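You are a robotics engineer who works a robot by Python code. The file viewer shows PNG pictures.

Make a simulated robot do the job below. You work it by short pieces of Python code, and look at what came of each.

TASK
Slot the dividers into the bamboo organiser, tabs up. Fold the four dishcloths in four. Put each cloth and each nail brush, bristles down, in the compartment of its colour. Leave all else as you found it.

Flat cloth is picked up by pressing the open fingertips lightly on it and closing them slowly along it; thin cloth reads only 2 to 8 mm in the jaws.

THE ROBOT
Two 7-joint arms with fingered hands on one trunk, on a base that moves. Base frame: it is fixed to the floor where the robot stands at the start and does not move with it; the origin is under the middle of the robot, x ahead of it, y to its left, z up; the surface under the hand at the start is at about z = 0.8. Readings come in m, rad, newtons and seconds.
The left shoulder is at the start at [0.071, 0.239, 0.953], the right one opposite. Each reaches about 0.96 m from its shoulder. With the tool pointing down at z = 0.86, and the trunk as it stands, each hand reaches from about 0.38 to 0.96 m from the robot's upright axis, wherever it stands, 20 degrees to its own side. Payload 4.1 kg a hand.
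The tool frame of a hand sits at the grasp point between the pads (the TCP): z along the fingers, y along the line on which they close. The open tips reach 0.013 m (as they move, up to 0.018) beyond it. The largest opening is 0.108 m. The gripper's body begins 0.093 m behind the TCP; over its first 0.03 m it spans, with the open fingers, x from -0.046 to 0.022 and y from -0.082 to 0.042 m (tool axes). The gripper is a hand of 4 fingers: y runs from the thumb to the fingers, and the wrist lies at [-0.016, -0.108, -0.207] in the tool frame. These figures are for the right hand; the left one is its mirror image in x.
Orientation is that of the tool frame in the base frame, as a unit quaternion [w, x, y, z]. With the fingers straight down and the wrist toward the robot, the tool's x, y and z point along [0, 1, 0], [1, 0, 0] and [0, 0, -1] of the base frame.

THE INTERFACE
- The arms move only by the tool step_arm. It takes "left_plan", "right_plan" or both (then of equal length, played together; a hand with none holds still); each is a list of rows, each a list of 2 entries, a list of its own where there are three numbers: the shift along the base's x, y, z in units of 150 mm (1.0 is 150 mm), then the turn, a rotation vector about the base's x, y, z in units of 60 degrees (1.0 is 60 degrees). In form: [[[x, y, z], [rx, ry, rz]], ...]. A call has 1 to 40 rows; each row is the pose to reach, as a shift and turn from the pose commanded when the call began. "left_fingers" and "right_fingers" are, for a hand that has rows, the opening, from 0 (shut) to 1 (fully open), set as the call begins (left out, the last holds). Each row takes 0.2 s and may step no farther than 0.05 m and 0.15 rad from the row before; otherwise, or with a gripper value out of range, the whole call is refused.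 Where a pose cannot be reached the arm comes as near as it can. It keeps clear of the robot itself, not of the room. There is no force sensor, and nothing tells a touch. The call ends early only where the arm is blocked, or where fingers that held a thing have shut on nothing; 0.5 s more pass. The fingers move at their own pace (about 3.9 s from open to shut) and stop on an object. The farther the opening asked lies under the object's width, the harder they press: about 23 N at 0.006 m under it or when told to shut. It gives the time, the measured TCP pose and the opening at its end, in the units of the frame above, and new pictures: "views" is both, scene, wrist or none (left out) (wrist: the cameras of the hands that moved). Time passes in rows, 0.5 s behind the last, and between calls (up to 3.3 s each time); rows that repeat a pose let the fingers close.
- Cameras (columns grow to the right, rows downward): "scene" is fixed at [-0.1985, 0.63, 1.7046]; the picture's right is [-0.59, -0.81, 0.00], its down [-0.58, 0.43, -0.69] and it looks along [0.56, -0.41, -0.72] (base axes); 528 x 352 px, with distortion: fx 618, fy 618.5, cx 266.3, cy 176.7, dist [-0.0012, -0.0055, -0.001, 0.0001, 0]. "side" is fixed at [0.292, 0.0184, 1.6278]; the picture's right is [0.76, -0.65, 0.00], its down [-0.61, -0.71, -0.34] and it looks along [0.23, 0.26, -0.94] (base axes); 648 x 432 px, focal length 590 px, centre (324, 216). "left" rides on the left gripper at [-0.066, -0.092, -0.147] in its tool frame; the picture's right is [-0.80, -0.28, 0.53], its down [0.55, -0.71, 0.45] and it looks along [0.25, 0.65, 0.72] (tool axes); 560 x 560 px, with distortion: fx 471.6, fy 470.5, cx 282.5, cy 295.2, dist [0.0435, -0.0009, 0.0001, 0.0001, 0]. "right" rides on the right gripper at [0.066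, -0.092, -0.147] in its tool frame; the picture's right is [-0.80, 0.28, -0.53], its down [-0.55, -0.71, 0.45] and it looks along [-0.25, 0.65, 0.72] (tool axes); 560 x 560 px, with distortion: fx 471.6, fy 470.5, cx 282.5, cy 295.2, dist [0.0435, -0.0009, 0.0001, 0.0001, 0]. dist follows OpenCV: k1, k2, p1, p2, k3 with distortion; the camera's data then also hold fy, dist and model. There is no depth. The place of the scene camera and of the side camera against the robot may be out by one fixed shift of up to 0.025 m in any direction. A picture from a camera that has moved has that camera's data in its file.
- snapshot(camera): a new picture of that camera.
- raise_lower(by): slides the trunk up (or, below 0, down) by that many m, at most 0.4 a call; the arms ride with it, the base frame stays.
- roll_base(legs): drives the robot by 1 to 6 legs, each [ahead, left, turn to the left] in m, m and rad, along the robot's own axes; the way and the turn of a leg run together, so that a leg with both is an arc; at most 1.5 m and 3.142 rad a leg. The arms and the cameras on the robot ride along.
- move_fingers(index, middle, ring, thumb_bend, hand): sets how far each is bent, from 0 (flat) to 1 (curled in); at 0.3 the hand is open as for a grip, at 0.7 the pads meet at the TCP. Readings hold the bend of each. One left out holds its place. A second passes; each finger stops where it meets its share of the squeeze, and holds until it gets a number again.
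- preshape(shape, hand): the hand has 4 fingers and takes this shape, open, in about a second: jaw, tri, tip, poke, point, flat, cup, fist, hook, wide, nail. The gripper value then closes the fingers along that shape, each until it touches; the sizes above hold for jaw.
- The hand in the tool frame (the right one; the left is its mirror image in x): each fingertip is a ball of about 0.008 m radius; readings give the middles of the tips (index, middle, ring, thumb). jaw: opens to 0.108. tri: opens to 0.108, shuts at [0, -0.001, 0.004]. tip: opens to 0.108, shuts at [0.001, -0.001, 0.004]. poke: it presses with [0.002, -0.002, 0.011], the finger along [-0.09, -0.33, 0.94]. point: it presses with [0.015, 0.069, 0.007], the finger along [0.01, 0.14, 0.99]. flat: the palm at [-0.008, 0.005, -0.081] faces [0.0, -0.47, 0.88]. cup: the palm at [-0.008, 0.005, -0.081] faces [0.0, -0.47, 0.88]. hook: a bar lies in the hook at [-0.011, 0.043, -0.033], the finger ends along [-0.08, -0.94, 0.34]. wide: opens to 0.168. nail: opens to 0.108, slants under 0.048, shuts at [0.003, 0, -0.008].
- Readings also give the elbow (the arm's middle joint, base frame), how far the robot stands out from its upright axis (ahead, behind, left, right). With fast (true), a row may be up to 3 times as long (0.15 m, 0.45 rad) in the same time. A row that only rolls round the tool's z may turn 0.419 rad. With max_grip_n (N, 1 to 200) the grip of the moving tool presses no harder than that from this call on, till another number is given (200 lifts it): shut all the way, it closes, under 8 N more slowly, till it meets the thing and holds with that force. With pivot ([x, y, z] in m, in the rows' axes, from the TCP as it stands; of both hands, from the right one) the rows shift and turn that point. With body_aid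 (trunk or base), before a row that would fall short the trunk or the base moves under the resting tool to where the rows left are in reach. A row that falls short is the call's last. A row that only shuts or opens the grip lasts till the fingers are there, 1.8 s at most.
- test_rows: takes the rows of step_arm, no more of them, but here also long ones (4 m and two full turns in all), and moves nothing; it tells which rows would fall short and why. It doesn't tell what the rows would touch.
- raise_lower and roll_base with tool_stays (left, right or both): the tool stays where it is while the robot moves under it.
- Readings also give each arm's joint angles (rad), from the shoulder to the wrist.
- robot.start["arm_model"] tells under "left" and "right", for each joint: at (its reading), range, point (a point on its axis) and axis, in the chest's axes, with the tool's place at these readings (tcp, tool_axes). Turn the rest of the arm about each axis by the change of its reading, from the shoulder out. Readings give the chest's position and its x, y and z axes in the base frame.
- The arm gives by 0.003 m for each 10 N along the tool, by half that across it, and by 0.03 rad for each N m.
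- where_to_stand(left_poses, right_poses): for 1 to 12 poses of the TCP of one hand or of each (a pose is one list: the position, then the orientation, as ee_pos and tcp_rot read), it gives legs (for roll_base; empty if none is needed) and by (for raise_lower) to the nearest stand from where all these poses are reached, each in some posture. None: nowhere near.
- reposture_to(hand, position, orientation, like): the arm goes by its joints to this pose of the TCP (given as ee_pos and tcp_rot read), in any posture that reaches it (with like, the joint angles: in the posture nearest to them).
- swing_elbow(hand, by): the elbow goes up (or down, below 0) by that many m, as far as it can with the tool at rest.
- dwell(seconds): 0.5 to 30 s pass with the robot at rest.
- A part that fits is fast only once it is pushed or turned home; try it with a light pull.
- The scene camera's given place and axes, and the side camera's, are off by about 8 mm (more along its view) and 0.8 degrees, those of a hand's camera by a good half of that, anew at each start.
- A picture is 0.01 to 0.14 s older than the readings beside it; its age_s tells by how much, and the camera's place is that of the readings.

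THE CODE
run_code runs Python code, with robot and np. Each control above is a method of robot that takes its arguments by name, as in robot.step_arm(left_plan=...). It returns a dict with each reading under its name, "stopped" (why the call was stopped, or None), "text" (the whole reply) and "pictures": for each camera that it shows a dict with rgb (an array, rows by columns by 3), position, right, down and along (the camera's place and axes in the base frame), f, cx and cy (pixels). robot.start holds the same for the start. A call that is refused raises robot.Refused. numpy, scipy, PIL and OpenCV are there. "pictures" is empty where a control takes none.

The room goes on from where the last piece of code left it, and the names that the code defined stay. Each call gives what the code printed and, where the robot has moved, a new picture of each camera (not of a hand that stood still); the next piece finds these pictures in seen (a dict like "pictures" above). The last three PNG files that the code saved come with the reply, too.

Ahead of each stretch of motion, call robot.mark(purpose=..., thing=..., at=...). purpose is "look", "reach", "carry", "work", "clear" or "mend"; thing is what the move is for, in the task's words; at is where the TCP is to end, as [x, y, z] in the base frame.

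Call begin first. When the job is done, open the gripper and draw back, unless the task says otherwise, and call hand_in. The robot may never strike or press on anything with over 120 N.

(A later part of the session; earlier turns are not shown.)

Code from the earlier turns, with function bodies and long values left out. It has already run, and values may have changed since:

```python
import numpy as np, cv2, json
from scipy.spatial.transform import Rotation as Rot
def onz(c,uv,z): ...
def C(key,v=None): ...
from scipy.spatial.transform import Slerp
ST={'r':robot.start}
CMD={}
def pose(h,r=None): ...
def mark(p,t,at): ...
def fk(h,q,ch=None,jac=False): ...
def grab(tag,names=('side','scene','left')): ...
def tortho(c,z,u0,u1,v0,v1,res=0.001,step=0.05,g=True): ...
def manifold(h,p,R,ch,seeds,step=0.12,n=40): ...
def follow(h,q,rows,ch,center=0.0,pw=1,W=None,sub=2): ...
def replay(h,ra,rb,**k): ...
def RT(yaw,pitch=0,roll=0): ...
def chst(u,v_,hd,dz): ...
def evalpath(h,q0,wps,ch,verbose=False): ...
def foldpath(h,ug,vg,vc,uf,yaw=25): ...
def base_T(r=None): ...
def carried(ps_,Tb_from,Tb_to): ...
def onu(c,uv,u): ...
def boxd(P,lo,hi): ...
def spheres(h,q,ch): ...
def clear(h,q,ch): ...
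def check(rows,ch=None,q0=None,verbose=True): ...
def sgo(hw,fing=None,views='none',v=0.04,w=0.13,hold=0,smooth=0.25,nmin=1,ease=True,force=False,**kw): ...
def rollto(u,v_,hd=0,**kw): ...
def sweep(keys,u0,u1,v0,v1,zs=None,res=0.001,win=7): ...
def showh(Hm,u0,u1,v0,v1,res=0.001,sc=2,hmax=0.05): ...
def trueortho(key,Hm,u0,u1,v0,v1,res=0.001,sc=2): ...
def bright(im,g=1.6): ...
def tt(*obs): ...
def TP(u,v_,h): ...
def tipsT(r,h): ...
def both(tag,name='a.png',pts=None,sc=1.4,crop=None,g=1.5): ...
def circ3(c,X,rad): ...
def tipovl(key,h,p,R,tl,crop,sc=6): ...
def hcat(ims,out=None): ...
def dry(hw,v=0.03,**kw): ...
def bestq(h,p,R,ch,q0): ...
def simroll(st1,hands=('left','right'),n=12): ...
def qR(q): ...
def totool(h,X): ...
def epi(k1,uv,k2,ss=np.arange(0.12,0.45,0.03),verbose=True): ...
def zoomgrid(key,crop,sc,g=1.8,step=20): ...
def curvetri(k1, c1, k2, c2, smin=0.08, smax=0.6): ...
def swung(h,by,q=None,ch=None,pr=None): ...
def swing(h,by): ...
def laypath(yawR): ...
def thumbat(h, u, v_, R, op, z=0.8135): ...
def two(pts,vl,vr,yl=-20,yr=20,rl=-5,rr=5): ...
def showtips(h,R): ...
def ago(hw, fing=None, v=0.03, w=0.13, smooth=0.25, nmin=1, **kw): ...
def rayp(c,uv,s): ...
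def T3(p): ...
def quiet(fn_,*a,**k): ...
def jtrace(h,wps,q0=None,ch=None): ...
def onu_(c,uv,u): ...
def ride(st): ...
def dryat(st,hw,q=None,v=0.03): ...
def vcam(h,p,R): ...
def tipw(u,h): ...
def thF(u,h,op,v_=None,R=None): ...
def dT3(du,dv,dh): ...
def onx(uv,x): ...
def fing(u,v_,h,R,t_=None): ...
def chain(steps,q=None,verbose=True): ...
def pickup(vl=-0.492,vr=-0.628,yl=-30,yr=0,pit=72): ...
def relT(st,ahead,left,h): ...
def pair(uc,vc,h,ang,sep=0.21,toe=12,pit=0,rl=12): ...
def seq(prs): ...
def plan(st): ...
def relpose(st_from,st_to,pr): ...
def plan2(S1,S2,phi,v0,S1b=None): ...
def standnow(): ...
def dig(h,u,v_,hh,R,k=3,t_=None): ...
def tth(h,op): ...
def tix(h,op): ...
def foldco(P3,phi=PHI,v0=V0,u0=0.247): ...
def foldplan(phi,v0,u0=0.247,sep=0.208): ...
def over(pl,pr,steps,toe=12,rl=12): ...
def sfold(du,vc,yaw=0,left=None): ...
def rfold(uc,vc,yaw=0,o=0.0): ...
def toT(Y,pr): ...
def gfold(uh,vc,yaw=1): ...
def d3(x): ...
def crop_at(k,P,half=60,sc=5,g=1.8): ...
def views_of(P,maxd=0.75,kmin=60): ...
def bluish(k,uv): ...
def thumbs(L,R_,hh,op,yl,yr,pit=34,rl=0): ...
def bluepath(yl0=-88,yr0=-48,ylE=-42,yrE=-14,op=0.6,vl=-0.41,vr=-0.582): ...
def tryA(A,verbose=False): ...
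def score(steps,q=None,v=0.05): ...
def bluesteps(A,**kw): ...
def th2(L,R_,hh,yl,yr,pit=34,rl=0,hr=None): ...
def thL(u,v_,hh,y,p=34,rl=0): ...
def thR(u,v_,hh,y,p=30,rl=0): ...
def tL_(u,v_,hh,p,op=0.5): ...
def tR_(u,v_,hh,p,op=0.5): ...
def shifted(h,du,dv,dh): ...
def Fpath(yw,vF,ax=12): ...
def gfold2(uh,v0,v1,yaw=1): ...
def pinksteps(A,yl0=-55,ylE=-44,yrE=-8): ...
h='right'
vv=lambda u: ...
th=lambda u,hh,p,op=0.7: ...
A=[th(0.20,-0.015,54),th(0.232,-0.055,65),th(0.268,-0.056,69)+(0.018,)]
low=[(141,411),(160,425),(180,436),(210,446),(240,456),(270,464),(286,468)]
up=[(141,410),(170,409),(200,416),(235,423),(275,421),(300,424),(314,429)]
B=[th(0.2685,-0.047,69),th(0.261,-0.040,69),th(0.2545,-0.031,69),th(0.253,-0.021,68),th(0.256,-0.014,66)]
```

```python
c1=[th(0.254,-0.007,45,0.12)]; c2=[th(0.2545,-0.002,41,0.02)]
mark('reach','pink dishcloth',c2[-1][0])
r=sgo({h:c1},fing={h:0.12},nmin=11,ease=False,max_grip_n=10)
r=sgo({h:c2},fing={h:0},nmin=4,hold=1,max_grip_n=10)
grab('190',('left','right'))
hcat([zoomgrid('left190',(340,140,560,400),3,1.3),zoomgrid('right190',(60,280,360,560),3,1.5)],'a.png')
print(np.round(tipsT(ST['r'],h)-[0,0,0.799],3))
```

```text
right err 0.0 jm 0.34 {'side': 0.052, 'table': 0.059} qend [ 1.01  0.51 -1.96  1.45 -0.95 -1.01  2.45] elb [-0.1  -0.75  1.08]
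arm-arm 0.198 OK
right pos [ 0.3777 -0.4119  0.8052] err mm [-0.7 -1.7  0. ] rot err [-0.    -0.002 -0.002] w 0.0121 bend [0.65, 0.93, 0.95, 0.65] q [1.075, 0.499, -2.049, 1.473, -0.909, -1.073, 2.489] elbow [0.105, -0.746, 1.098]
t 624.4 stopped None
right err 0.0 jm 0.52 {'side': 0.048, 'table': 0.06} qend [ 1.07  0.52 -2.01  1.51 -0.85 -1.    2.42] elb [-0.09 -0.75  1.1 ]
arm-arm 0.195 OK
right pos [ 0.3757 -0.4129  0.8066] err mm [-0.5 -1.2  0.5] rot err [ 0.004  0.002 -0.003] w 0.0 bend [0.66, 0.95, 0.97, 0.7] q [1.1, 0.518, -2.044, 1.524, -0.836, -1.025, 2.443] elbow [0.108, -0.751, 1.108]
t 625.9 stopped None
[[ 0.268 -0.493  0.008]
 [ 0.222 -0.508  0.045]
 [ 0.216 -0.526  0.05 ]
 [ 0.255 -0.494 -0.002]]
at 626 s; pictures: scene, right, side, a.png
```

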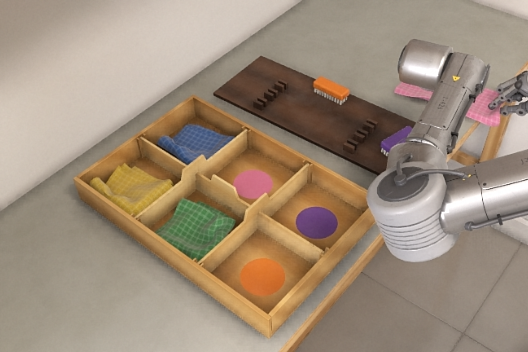

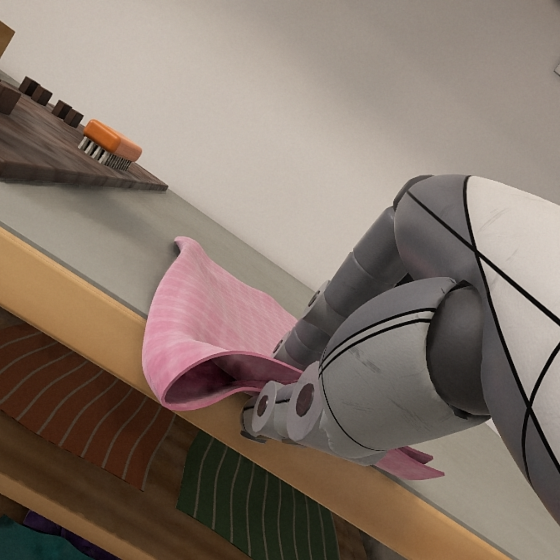

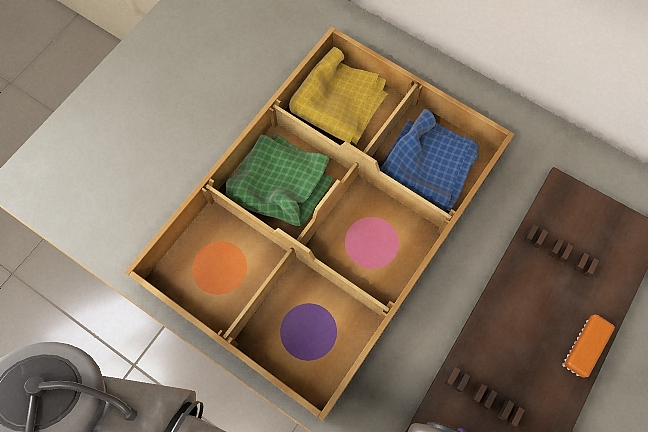

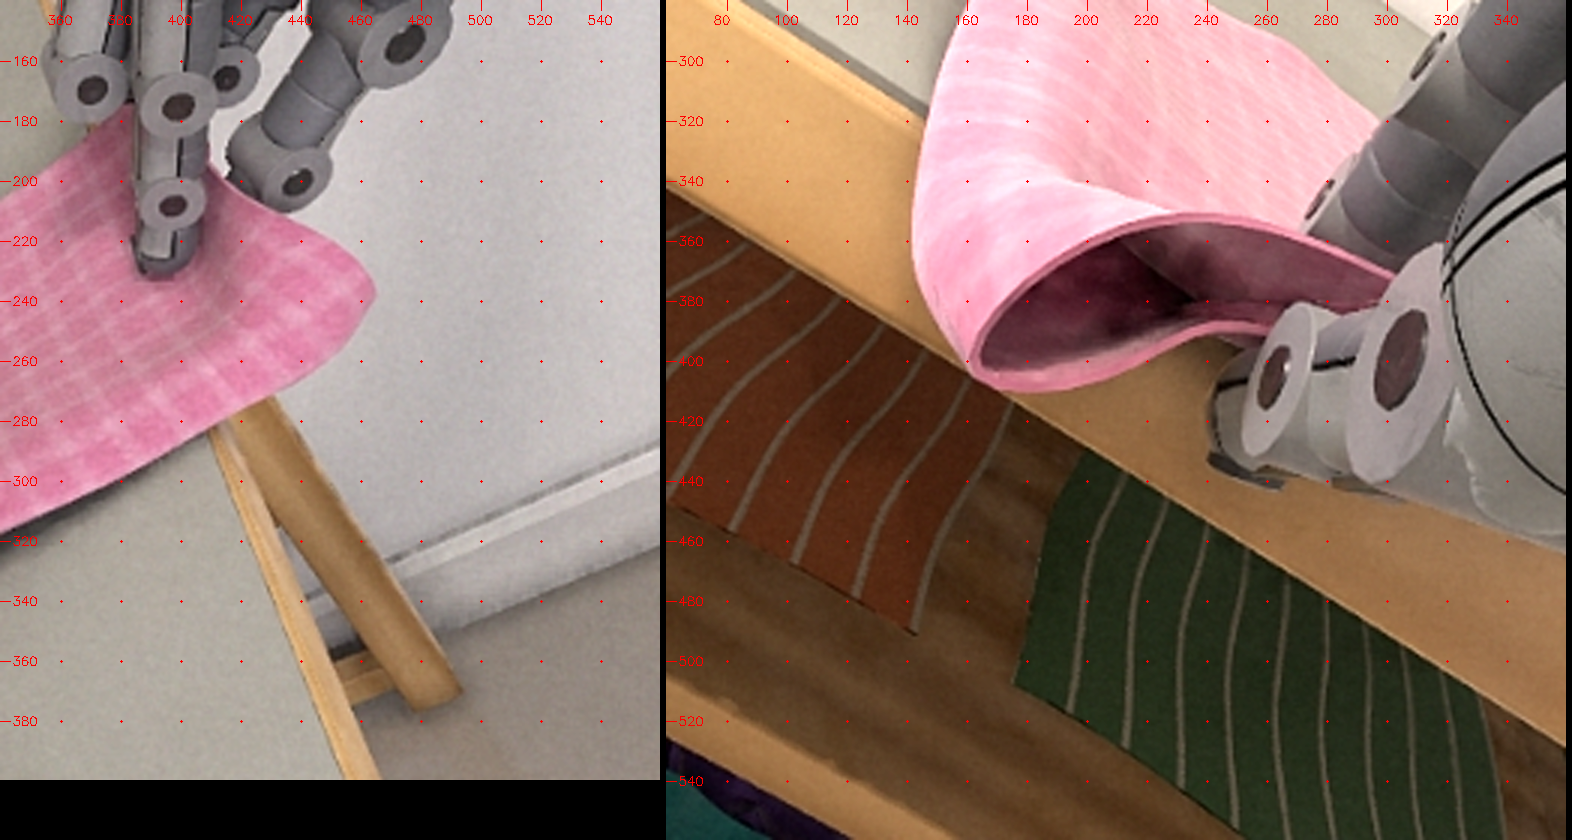

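```python
now=standnow(); res=[]
def pinkplan(S3,yaw=3,vl=0.23):
    Rtop=(TP(0.585,0.026,0.33),RT(yaw,28,0)); Lv=(TP(0.55,vl,0.17),RT(-86,2,0))
    rt=relpose(S3,now,Rtop); lv=relpose(S3,now,Lv)
    rl=[(TP(0.285,-0.492,0.06),RT(4,36,0)),(TP(0.32,-0.495,0.16),RT(-4,30,0)),(0.5*(TP(0.37,-0.5,0.25)+np.r_[rt[0][:2],0.799+0.25]),RT(-14,30,0)),rt]
    p0,R0_=CMD['left']; sl=Slerp([0,1],Rot.from_matrix([R0_,lv[1]]))
    ll=[(p0+(lv[0]-p0)*t+[0,0,0.02*np.sin(np.pi*t)],sl(t).as_matrix()) for t in (0.2,0.5,0.8,1)]
    bk,fw=gfold(0.606,0.026,yaw)
    return [(now,{'left':ll,'right':rl}),(S3,{'right':[(TP(0.59,0.026,0.245),RT(yaw,24,0))]+bk+fw})]
for u in (-0.2,-0.16,-0.125,-0.09):
  for v_ in (-0.02,0.04,0.10):
    for hd in (-12,-4,4):
        S=(u,v_,hd,0.3); st=pinkplan(S); w,q=score(st)
        if q is not None: res.append((S,w,T3(st[0][1]['right'][-1][0]),T3(st[0][1]['left'][-1][0])))
for x in sorted(res,key=lambda x:-min(x[1]['jm']/0.3,x[1]['cl']/0.03,x[1]['aa']/0.03))[:15]: print(x)
print(len(res))
```

```text
((-0.2, 0.04, 4, 0.3), {'err': 0.0, 'jm': 0.387, 'cl': 0.009, 'aa': 0.074, 'elb': 0.422}, array([ 0.359, -0.68 ,  0.335]), array([ 0.437, -0.488,  0.175]))
((-0.16, -0.02, 4, 0.3), {'err': 0.0, 'jm': 0.509, 'cl': 0.009, 'aa': 0.074, 'elb': 0.817}, array([ 0.357, -0.608,  0.335]), array([ 0.435, -0.416,  0.175]))
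((-0.16, 0.04, -4, 0.3), {'err': 0.0, 'jm': 0.457, 'cl': 0.009, 'aa': 0.074, 'elb': 0.578}, array([ 0.375, -0.568,  0.335]), array([ 0.426, -0.367,  0.175]))
((-0.16, 0.04, 4, 0.3), {'err': 0.0, 'jm': 0.495, 'cl': 0.009, 'aa': 0.074, 'elb': 1.012}, array([ 0.325, -0.659,  0.335]), array([ 0.403, -0.467,  0.175]))
((-0.16, 0.1, -4, 0.3), {'err': 0.0, 'jm': 0.485, 'cl': 0.009, 'aa': 0.074, 'elb': 0.82}, array([ 0.351, -0.623,  0.335]), array([ 0.402, -0.422,  0.175]))
((-0.125, -0.02, -4, 0.3), {'err': 0.0, 'jm': 0.464, 'cl': 0.009, 'aa': 0.074, 'elb': 0.791}, array([ 0.368, -0.499,  0.335]), array([ 0.418, -0.298,  0.175]))
((-0.125, -0.02, 4, 0.3), {'err': 0.0, 'jm': 0.488, 'cl': 0.009, 'aa': 0.074, 'elb': 1.11}, array([ 0.327, -0.589,  0.335]), array([ 0.405, -0.398,  0.175]))
((-0.125, 0.04, -12, 0.3), {'err': 0.0, 'jm': 0.302, 'cl': 0.009, 'aa': 0.074, 'elb': 0.551}, array([ 0.379, -0.461,  0.335]), array([ 0.401, -0.255,  0.175]))
((-0.125, 0.04, -4, 0.3), {'err': 0.0, 'jm': 0.467, 'cl': 0.009, 'aa': 0.074, 'elb': 1.003}, array([ 0.343, -0.554,  0.335]), array([ 0.394, -0.353,  0.175]))
((-0.125, 0.1, -12, 0.3), {'err': 0.0, 'jm': 0.455, 'cl': 0.009, 'aa': 0.074, 'elb': 0.816}, array([ 0.362, -0.519,  0.335]), array([ 0.385, -0.313,  0.175]))
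((-0.125, 0.1, -4, 0.3), {'err': 0.0, 'jm': 0.465, 'cl': 0.009, 'aa': 0.074, 'elb': 1.127}, array([ 0.319, -0.608,  0.335]), array([ 0.37 , -0.408,  0.175]))
((-0.09, -0.02, -12, 0.3), {'err': 0.0, 'jm': 0.311, 'cl': 0.009, 'aa': 0.074, 'elb': 0.766}, array([ 0.362, -0.394,  0.335]), array([ 0.384, -0.188,  0.175]))
((-0.09, -0.02, -4, 0.3), {'err': 0.0, 'jm': 0.46, 'cl': 0.009, 'aa': 0.074, 'elb': 1.091}, array([ 0.336, -0.485,  0.335]), array([ 0.386, -0.284,  0.175]))
((-0.09, -0.02, 4, 0.3), {'err': 0.0, 'jm': 0.439, 'cl': 0.009, 'aa': 0.074, 'elb': 1.315}, array([ 0.297, -0.571,  0.335]), array([ 0.375, -0.379,  0.175]))
((-0.09, 0.04, -12, 0.3), {'err': 0.0, 'jm': 0.434, 'cl': 0.009, 'aa': 0.074, 'elb': 0.993}, array([ 0.345, -0.451,  0.335]), array([ 0.367, -0.246,  0.175]))
24
at 626 s; pictures: none, as the robot has not moved
```

```python
S3=(-0.125,0.0,-3,0.3)
st=pinkplan(S3)
ok,q=chain(st[:1])
s0=np.array(now); s1=np.array([*S3[:3],s0[3]])
for t in np.linspace(0,1,6):
    ch,q0=ride(tuple(s0+(s1-s0)*t))
    print(round(t,1),{hh:({k:round(float(x),3) for k,x in clear(hh,q[hh],ch).items() if x<0.08},T3(fk(hh,q[hh],ch)[0])) for hh in ('left','right')})
if ok:
    mark('carry','pink dishcloth',st[0][1]['right'][-1][0])
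    r=sgo(st[0][1],v=0.03)
    grab('191',('left','right','scene'))
```

```text
(-0.30019014605749406, -0.25334529048312776, -27.877490793721957, 0.3045000000000001) left err 0.0 jm 0.42 {} qend [ 0.9   0.98 -0.73  1.55  1.79 -1.26 -0.86] elb [0.24 0.03 1.17]
     right err 0.0 jm 0.54 {'side': 0.045, 'table': 0.072} qend [ 1.7   0.61 -1.73  1.89  0.45 -1.29  1.94] elb [-0.03 -0.73  1.35]
     arm-arm 0.133 OK
0.0 {'left': ({}, array([ 0.409, -0.329,  0.175])), 'right': ({'side': 0.07}, array([ 0.355, -0.528,  0.335]))}
0.2 {'left': ({}, array([ 0.448, -0.216,  0.175])), 'right': ({}, array([ 0.411, -0.42 ,  0.335]))}
0.4 {'left': ({}, array([ 0.481, -0.104,  0.175])), 'right': ({}, array([ 0.463, -0.31 ,  0.335]))}
0.6 {'left': ({}, array([0.51 , 0.009, 0.175])), 'right': ({}, array([ 0.509, -0.198,  0.334]))}
0.8 {'left': ({}, array([0.532, 0.12 , 0.175])), 'right': ({}, array([ 0.55 , -0.086,  0.335]))}
1.0 {'left': ({}, array([0.55 , 0.23 , 0.175])), 'right': ({}, array([0.585, 0.026, 0.335]))}
left err 0.0 jm 0.43 {} qend [ 0.89  0.99 -0.72  1.58  1.79 -1.26 -0.86] elb [0.24 0.03 1.17]
right err 0.0 jm 0.54 {'side': 0.041, 'table': 0.065} qend [ 1.7   0.61 -1.71  1.91  0.45 -1.32  1.94] elb [-0.03 -0.74  1.35]
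arm-arm 0.133 OK
left pos [ 0.4781 -0.2165  0.9739] err mm [-0.6 -1.9  0.4] rot err [-0.003 -0.002  0.003] w 0.0191 bend [0.63, 0.93, 0.95, 0.64] q [0.881, 0.995, -0.71, 1.606, 1.782, -1.255, -0.836] elbow [0.222, 0.098, 1.165]
right pos [ 0.4763 -0.4228  1.1339] err mm [-0.6 -1.2  0.4] rot err [ 0.004 -0.004  0.003] w 0.0 bend [0.66, 1.0, 1.0, 0.7] q [1.772, 0.62, -1.798, 1.932, 0.456, -1.281, 2.023] elbow [0.154, -0.716, 1.375]
t 629.4 stopped None
at 630 s; pictures: scene, right, left, side
```

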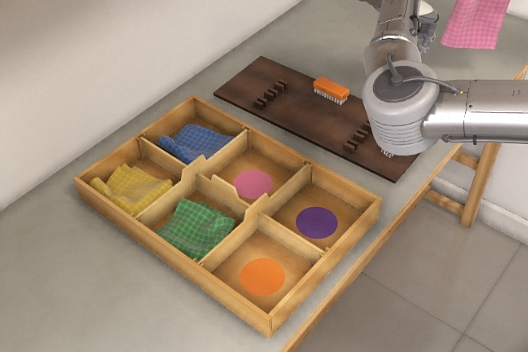

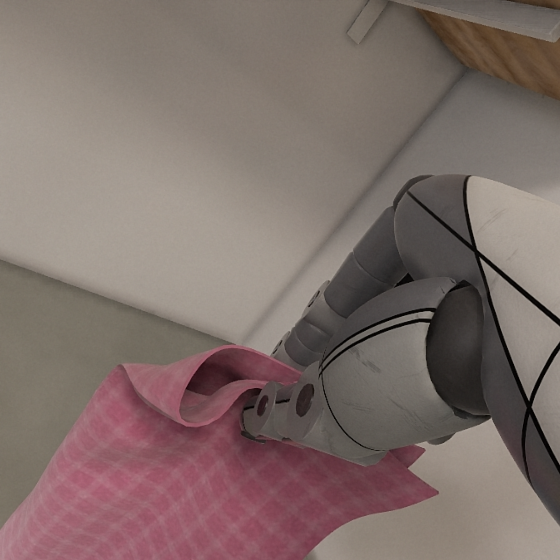

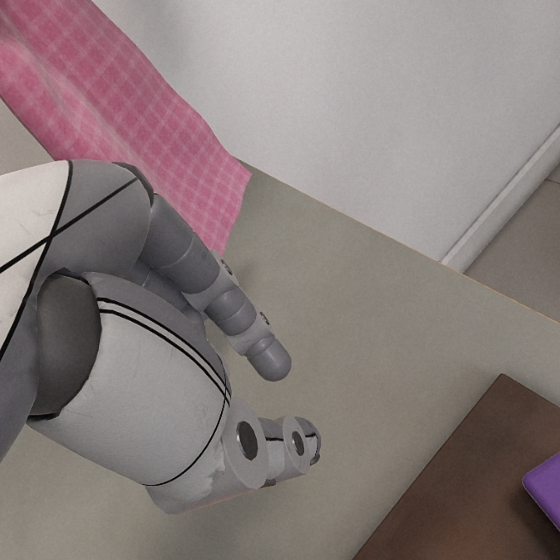

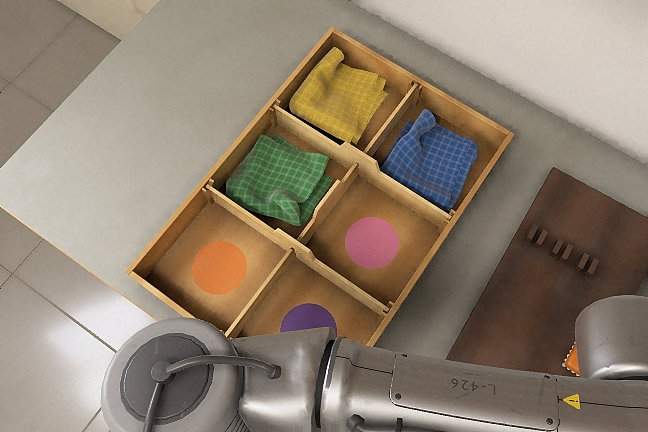

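```python
mark('carry','pink dishcloth',TP(0.585,0.026,0.335))
r=rollto(*S3[:3])
grab('192',('left','right','scene','side'))
hcat([zoomgrid('left192',(0,0,400,400),2,1.3),zoomgrid('scene192',(160,0,400,240),3,1.2)],'a.png')
```

```text
base [-0.1187  0.0065  0.    ] -3.125714044070394 None [0.73, 0.29, 0.59, 0.37] L [0.5544 0.2325 0.9737] R [0.5888 0.0287 1.1336]
at 633 s; pictures: scene, right, left, side, a.png
```

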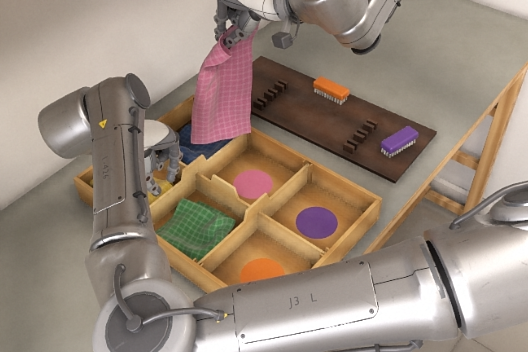

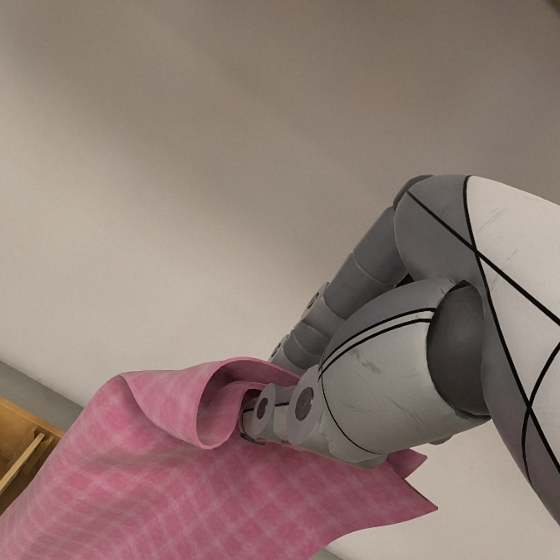

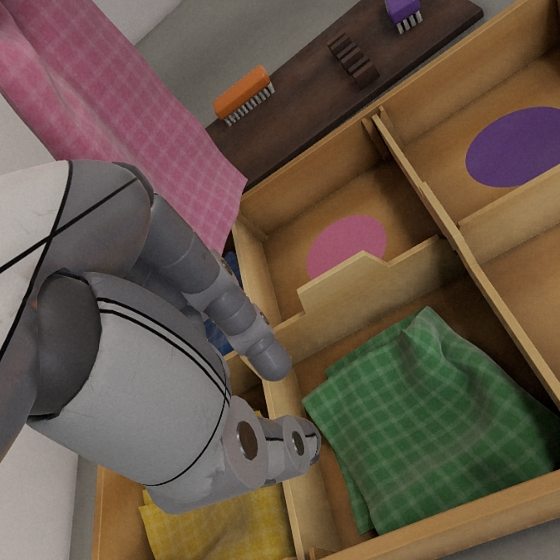

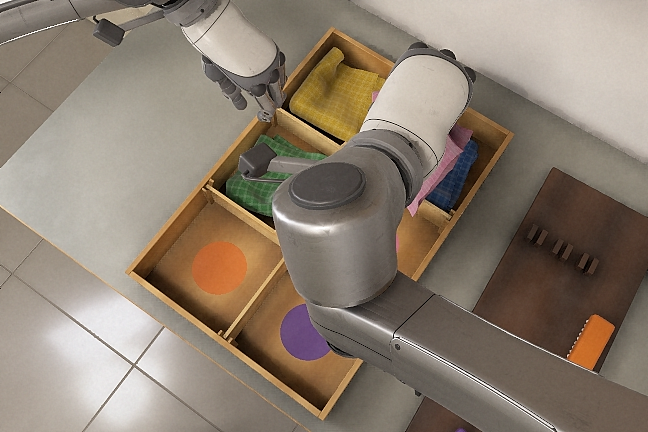

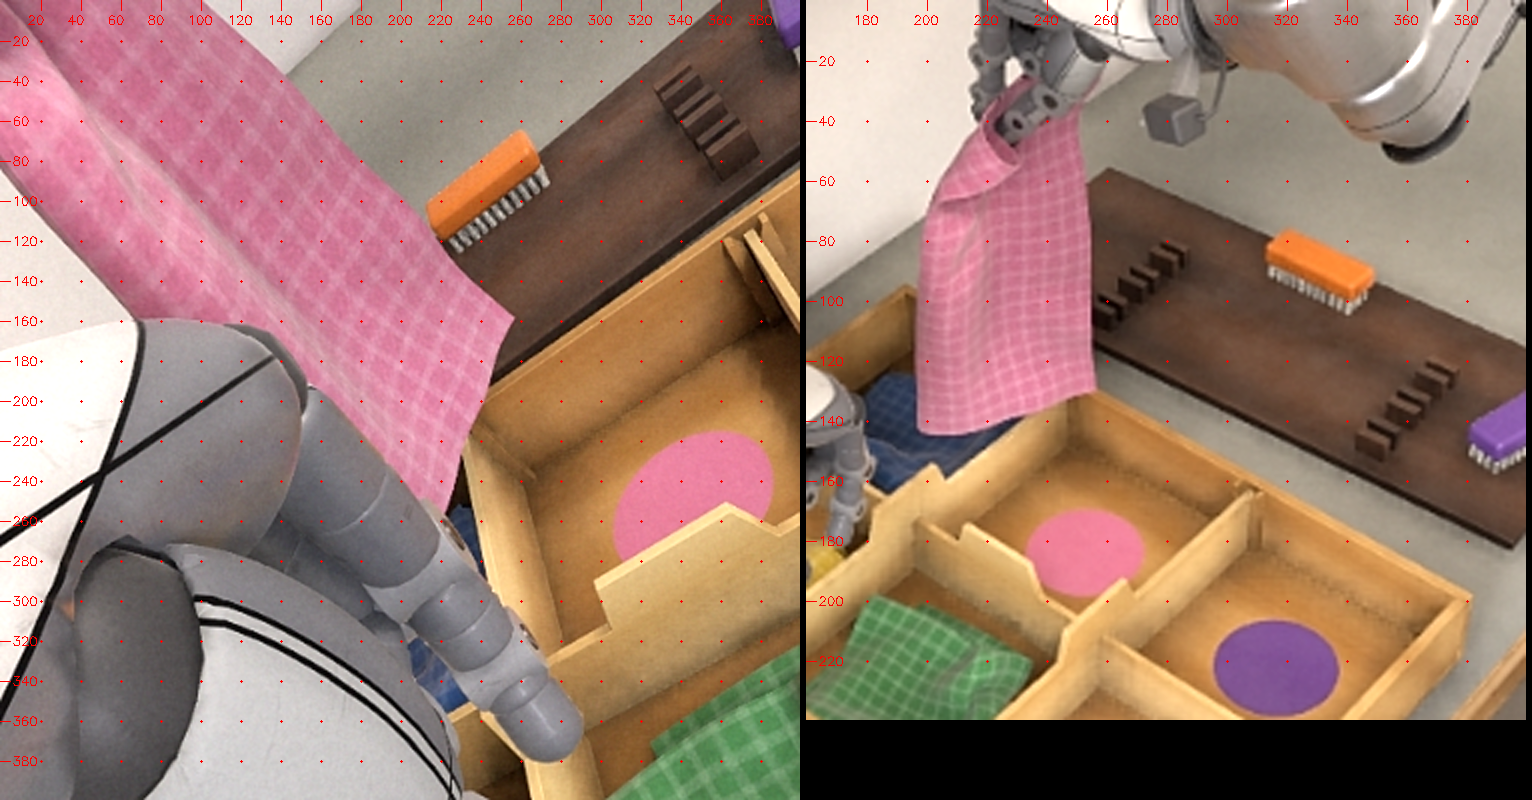

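```python
grab('193',('left','right','scene','side'))
hcat([zoomgrid('left193',(100,60,340,300),3,1.3),zoomgrid('scene193',(160,20,320,200),4,1.2,step=10)],'a.png')
```

```text
at 636 s; pictures: a.png
```

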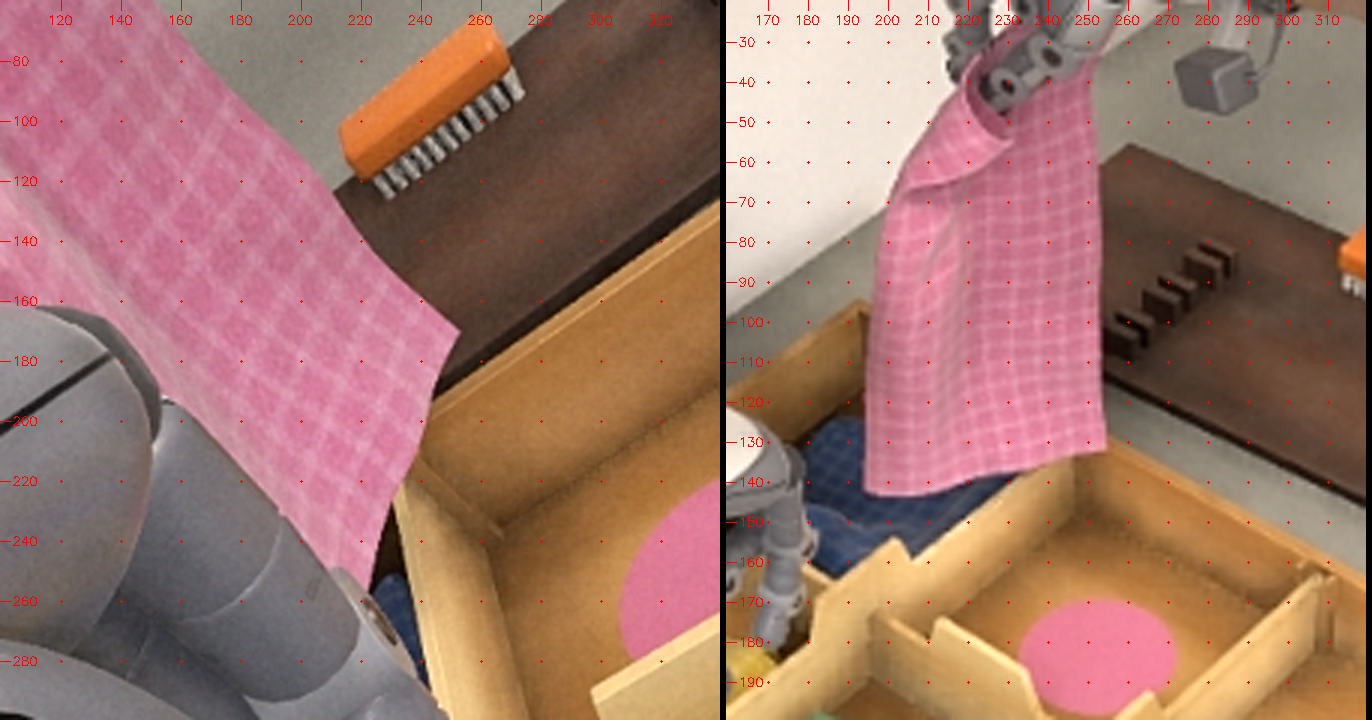

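```python
a=tt(('left193',(252.5,170)),('scene193',(254.5,132)))
X=curvetri('left193',[(252.5,170),(244,188),(238,210),(229,228),(223,250)],'scene193',[(254.5,132),(240,135),(228,138),(215,142),(205,143.5),(195,143)],0.15,0.5)
for hh in (0.10,0.108,0.116): print(hh,T3(onz(C('scene193'),np.array([195,143.]),0.799+hh)))
print(T3(pose('right')[0]))
# check scene calibration with known organiser points
for nm,uv,hh in [('far-right inner corner top',(247,129),0.058),('disc',(252.5,183.5),0.006)]: print(nm,T3(onz(C('scene193'),np.array(uv,float),0.799+hh)))
```

```text
[ 0.565  -0.0129  0.1051] [array([0., 0.]), array([-0., -0.])]
(252.5, 170) [ 0.565 -0.013  0.105] res 0.0 toolL [-0.006  0.243  0.078]
(244, 188) [0.572 0.017 0.116] res 0.0 toolL [0.003 0.214 0.066]
(238, 210) [0.591 0.008 0.096] res 0.0 toolL [0.022 0.224 0.086]
(229, 228) [0.578 0.084 0.142] res 0.0 toolL [0.014 0.149 0.038]
(223, 250) [0.598 0.072 0.12 ] res 0.0 toolL [0.033 0.161 0.06 ]
0.1 [0.639 0.078 0.1  ]
0.108 [0.633 0.084 0.108]
0.116 [0.626 0.09  0.116]
[0.589 0.029 0.335]
far-right inner corner top [ 0.618 -0.05   0.058]
disc [0.542 0.026 0.006]
at 636 s; pictures: none, as the robot has not moved
```

```python
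hw={'right':[(TP(0.59,0.016,0.315),RT(33,28,0))]}
ok,q=dry(hw)
if ok:
    mark('carry','pink dishcloth',hw['right'][-1][0])
    r=sgo(hw,v=0.02,w=0.07)
```

```text
right err 0.0 jm 0.59 {'shelf': 0.091} qend [ 1.63  0.81 -1.79  1.86  0.15 -0.61  1.81] elb [ 0.3  -0.4   1.34]
arm-arm 0.184 OK
right err 0.0 jm 0.59 {'shelf': 0.091} qend [ 1.63  0.81 -1.79  1.86  0.15 -0.61  1.8 ] elb [ 0.3  -0.4   1.34]
arm-arm 0.182 OK
right pos [0.5671 0.1643 1.1142] err mm [ 0.3 -0.3  0.2] rot err [-0.003 -0.    -0.008] w 0.0 bend [0.67, 1.0, 1.0, 0.7] q [1.637, 0.82, -1.791, 1.869, 0.152, -0.621, 1.81] elbow [0.389, -0.311, 1.344]
t 638.7 stopped None
at 639 s; pictures: scene, right, side
```

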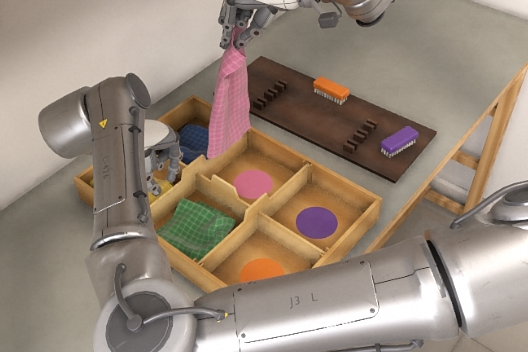

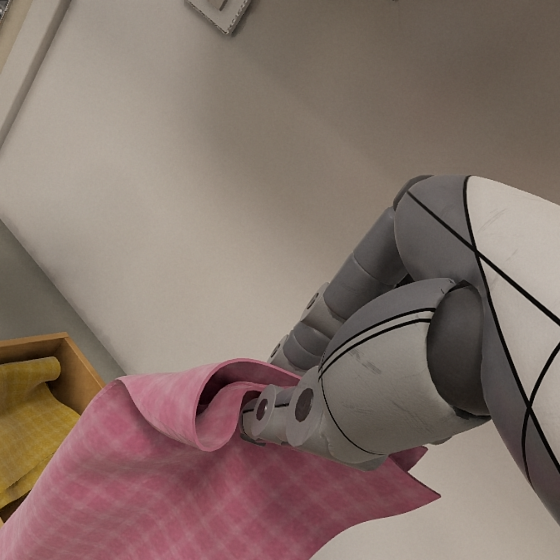

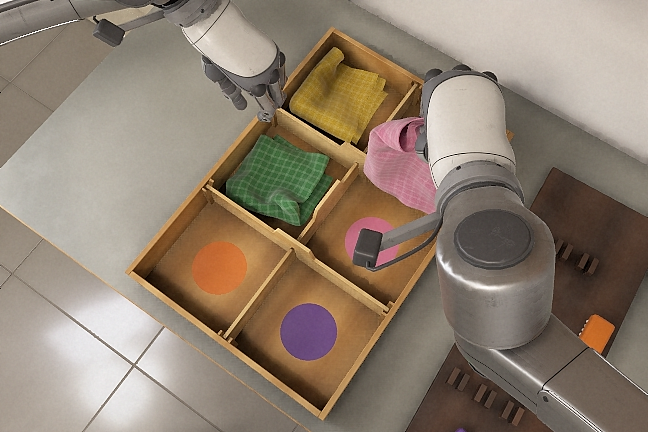

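```python
grab('194',('left','right','scene','side'))
hcat([zoomgrid('left194',(100,60,340,300),3,1.3),zoomgrid('scene194',(160,20,320,200),4,1.2,step=10)],'a.png')
```

```text
at 641 s; pictures: a.png
```

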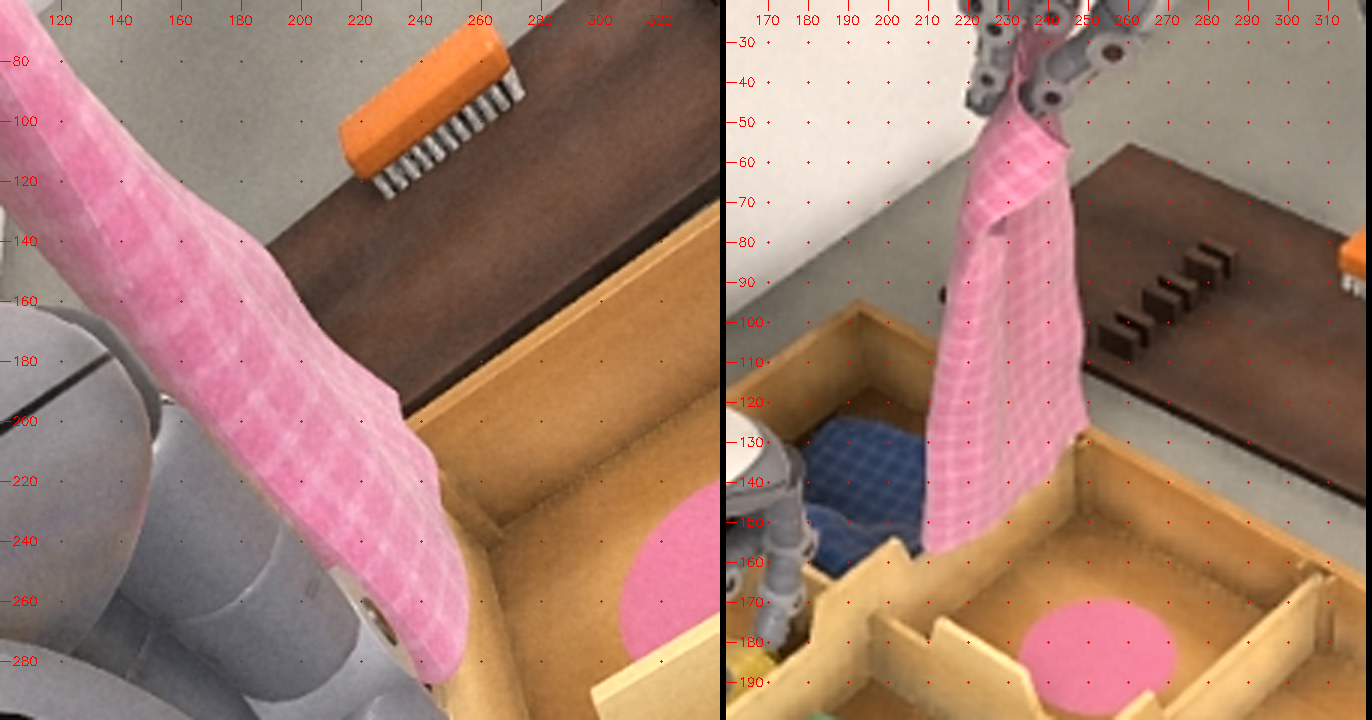

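```python
a=tt(('left194',(232.5,190)),('scene194',(250,127)))
b=tt(('left194',(245,287.5)),('scene194',(209.5,158)))
for hh in (0.08,0.086,0.092): print(hh,T3(onz(C('scene194'),np.array([[250,127.],[235,143],[222,153],[209.5,158]]),0.799+hh)[0]),[T3(x) for x in onz(C('scene194'),np.array([[235,143],[222,153],[209.5,158]]),0.799+hh)])
for hh in (0.08,0.086,0.092): print(hh,[T3(x) for x in onz(C('left194'),np.array([[232.5,190],[246,215],[255,255],[253,275],[245,287.5]]),0.799+hh)])
```

```text
[ 0.5962 -0.035   0.0863] [array([0.5, 0.1]), array([-0.1, -0.2])]
[0.609  0.0733 0.0769] [array([2.7, 0.9]), array([-0.3, -1.1])]
0.08 [ 0.6  -0.04  0.08] [array([0.593, 0.015, 0.08 ]), array([0.594, 0.052, 0.08 ]), array([0.604, 0.077, 0.08 ])]
0.086 [ 0.596 -0.035  0.086] [array([0.589, 0.02 , 0.086]), array([0.59 , 0.056, 0.086]), array([0.6  , 0.082, 0.086])]
0.092 [ 0.591 -0.03   0.092] [array([0.584, 0.024, 0.092]), array([0.585, 0.061, 0.092]), array([0.595, 0.086, 0.092])]
0.08 [array([ 0.6  , -0.045,  0.08 ]), array([ 0.593, -0.002,  0.08 ]), array([0.594, 0.049, 0.08 ]), array([0.6  , 0.067, 0.08 ]), array([0.609, 0.074, 0.08 ])]
0.086 [array([ 0.597, -0.036,  0.086]), array([0.59 , 0.006, 0.086]), array([0.591, 0.056, 0.086]), array([0.597, 0.074, 0.086]), array([0.606, 0.08 , 0.086])]
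0.092 [array([ 0.594, -0.027,  0.092]), array([0.587, 0.015, 0.092]), array([0.589, 0.063, 0.092]), array([0.594, 0.08 , 0.092]), array([0.603, 0.087, 0.092])]
at 641 s; pictures: none, as the robot has not moved
```

```python
uh=0.595; vc=0.019
bk=[(TP(0.591,vc,0.25),RT(33,26,0))]+[(TP(uh+du,vc,hh+0.006),RT(y,p,0)) for du,hh,p,y in [(-0.010,0.228,19,33),(-0.028,0.214,12,32),(-0.052,0.198,5,30)]]
ok,q=dry({'right':bk})
if ok:
    mark('work','pink dishcloth',bk[-1][0])
    r=sgo({'right':[bk[0]+(0.022,)]+bk[1:]},v=0.016)
    grab('195',('left','right','scene','side'))
    hcat([zoomgrid('left195',(100,60,420,360),3,1.3),zoomgrid('scene195',(180,60,340,240),4,1.2,step=10)],'a.png')
```

```text
right err 0.0 jm 0.53 {'shelf': 0.097} qend [ 1.78  0.64 -2.04  1.85  0.62 -0.59  1.71] elb [ 0.32 -0.33  1.37]
arm-arm 0.147 OK
right err 0.0 jm 0.53 {'shelf': 0.096} qend [ 1.78  0.64 -2.03  1.85  0.62 -0.6   1.7 ] elb [ 0.32 -0.33  1.37]
arm-arm 0.147 OK
right pos [0.5203 0.1551 1.0029] err mm [-0.3 -0.5 -0.1] rot err [-0.001 -0.     0.002] w 0.0 bend [0.67, 1.0, 1.0, 0.7] q [1.799, 0.644, -2.061, 1.862, 0.593, -0.583, 1.738] elbow [0.39, -0.235, 1.38]
t 643.5 stopped None
at 644 s; pictures: scene, right, side, a.png
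```

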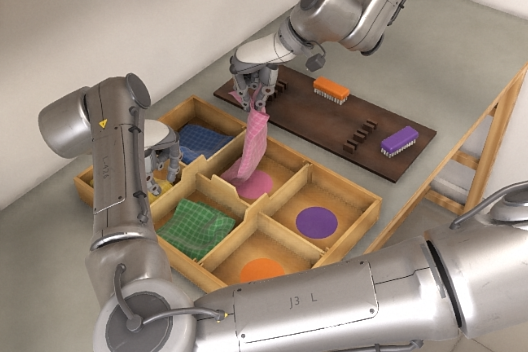

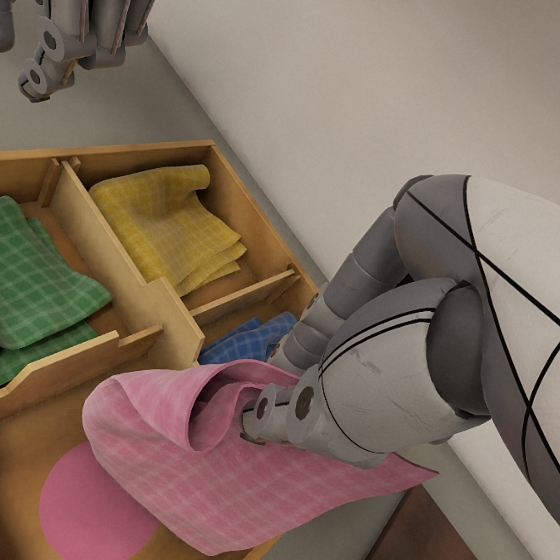

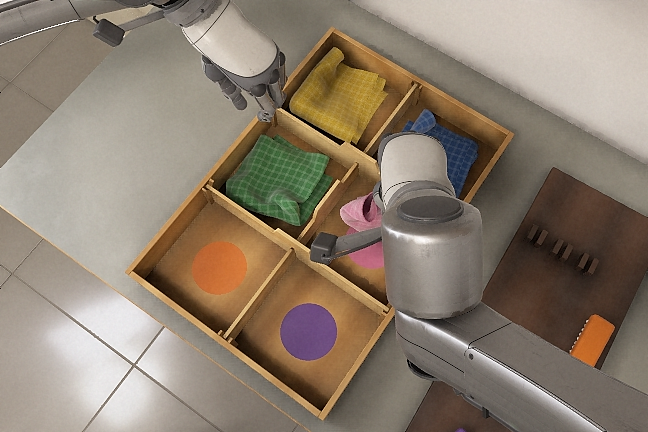

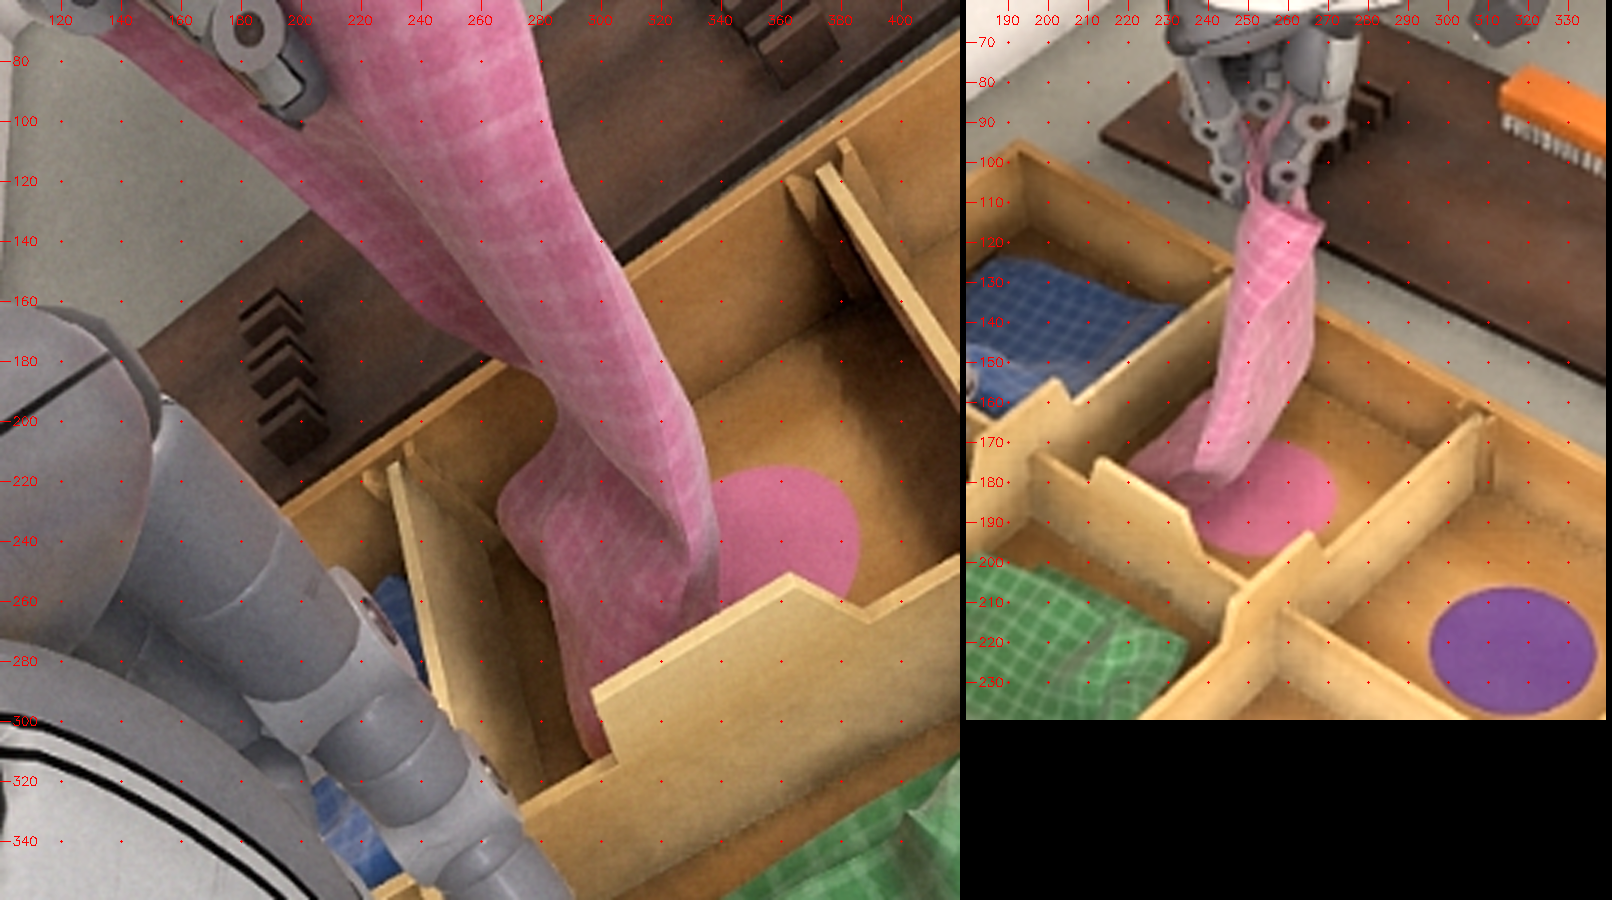

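```python
print([T3(x) for x in onz(C('left195'),np.array([[266,228],[283,255],[290,290],[297,312]],float),0.799+0.010)])
bk2=[(TP(uh+du,v_,hh),RT(y,p,0)) for du,v_,hh,p,y in [(-0.075,0.021,0.178,-1,18),(-0.097,0.023,0.146,-5,8),(-0.102,0.024,0.126,-8,4)]]
ok,q=dry({'right':bk2})
if ok:
    mark('work','pink dishcloth',bk2[-1][0])
    r=sgo({'right':bk2},v=0.016,w=0.08)
    grab('196',('left','right','scene','side'))
    hcat([zoomgrid('left196',(200,60,520,360),3,1.3),zoomgrid('scene196',(180,80,340,240),4,1.2,step=10)],'a.png')
```

```text
[array([ 0.607, -0.059,  0.01 ]), array([ 0.598, -0.009,  0.01 ]), array([0.602, 0.036, 0.01 ]), array([0.602, 0.063, 0.01 ])]
right err 0.0 jm 0.5 {'org': 0.093} qend [ 1.75  0.46 -2.04  1.85  0.94 -0.9   1.98] elb [ 0.34 -0.27  1.35]
arm-arm 0.14 OK
right err 0.0 jm 0.5 {'org': 0.093} qend [ 1.74  0.46 -2.03  1.85  0.94 -0.91  1.97] elb [ 0.34 -0.27  1.34]
arm-arm 0.14 OK
right pos [0.4703 0.1475 0.9255] err mm [-0.6 -0.3  0.5] rot err [-0.003 -0.002 -0.002] w 0.0 bend [0.66, 1.0, 1.0, 0.7] q [1.785, 0.456, -2.079, 1.868, 0.932, -0.873, 2.016] elbow [0.39, -0.167, 1.357]
t 646.4 stopped None
at 647 s; pictures: scene, right, side, a.png
```

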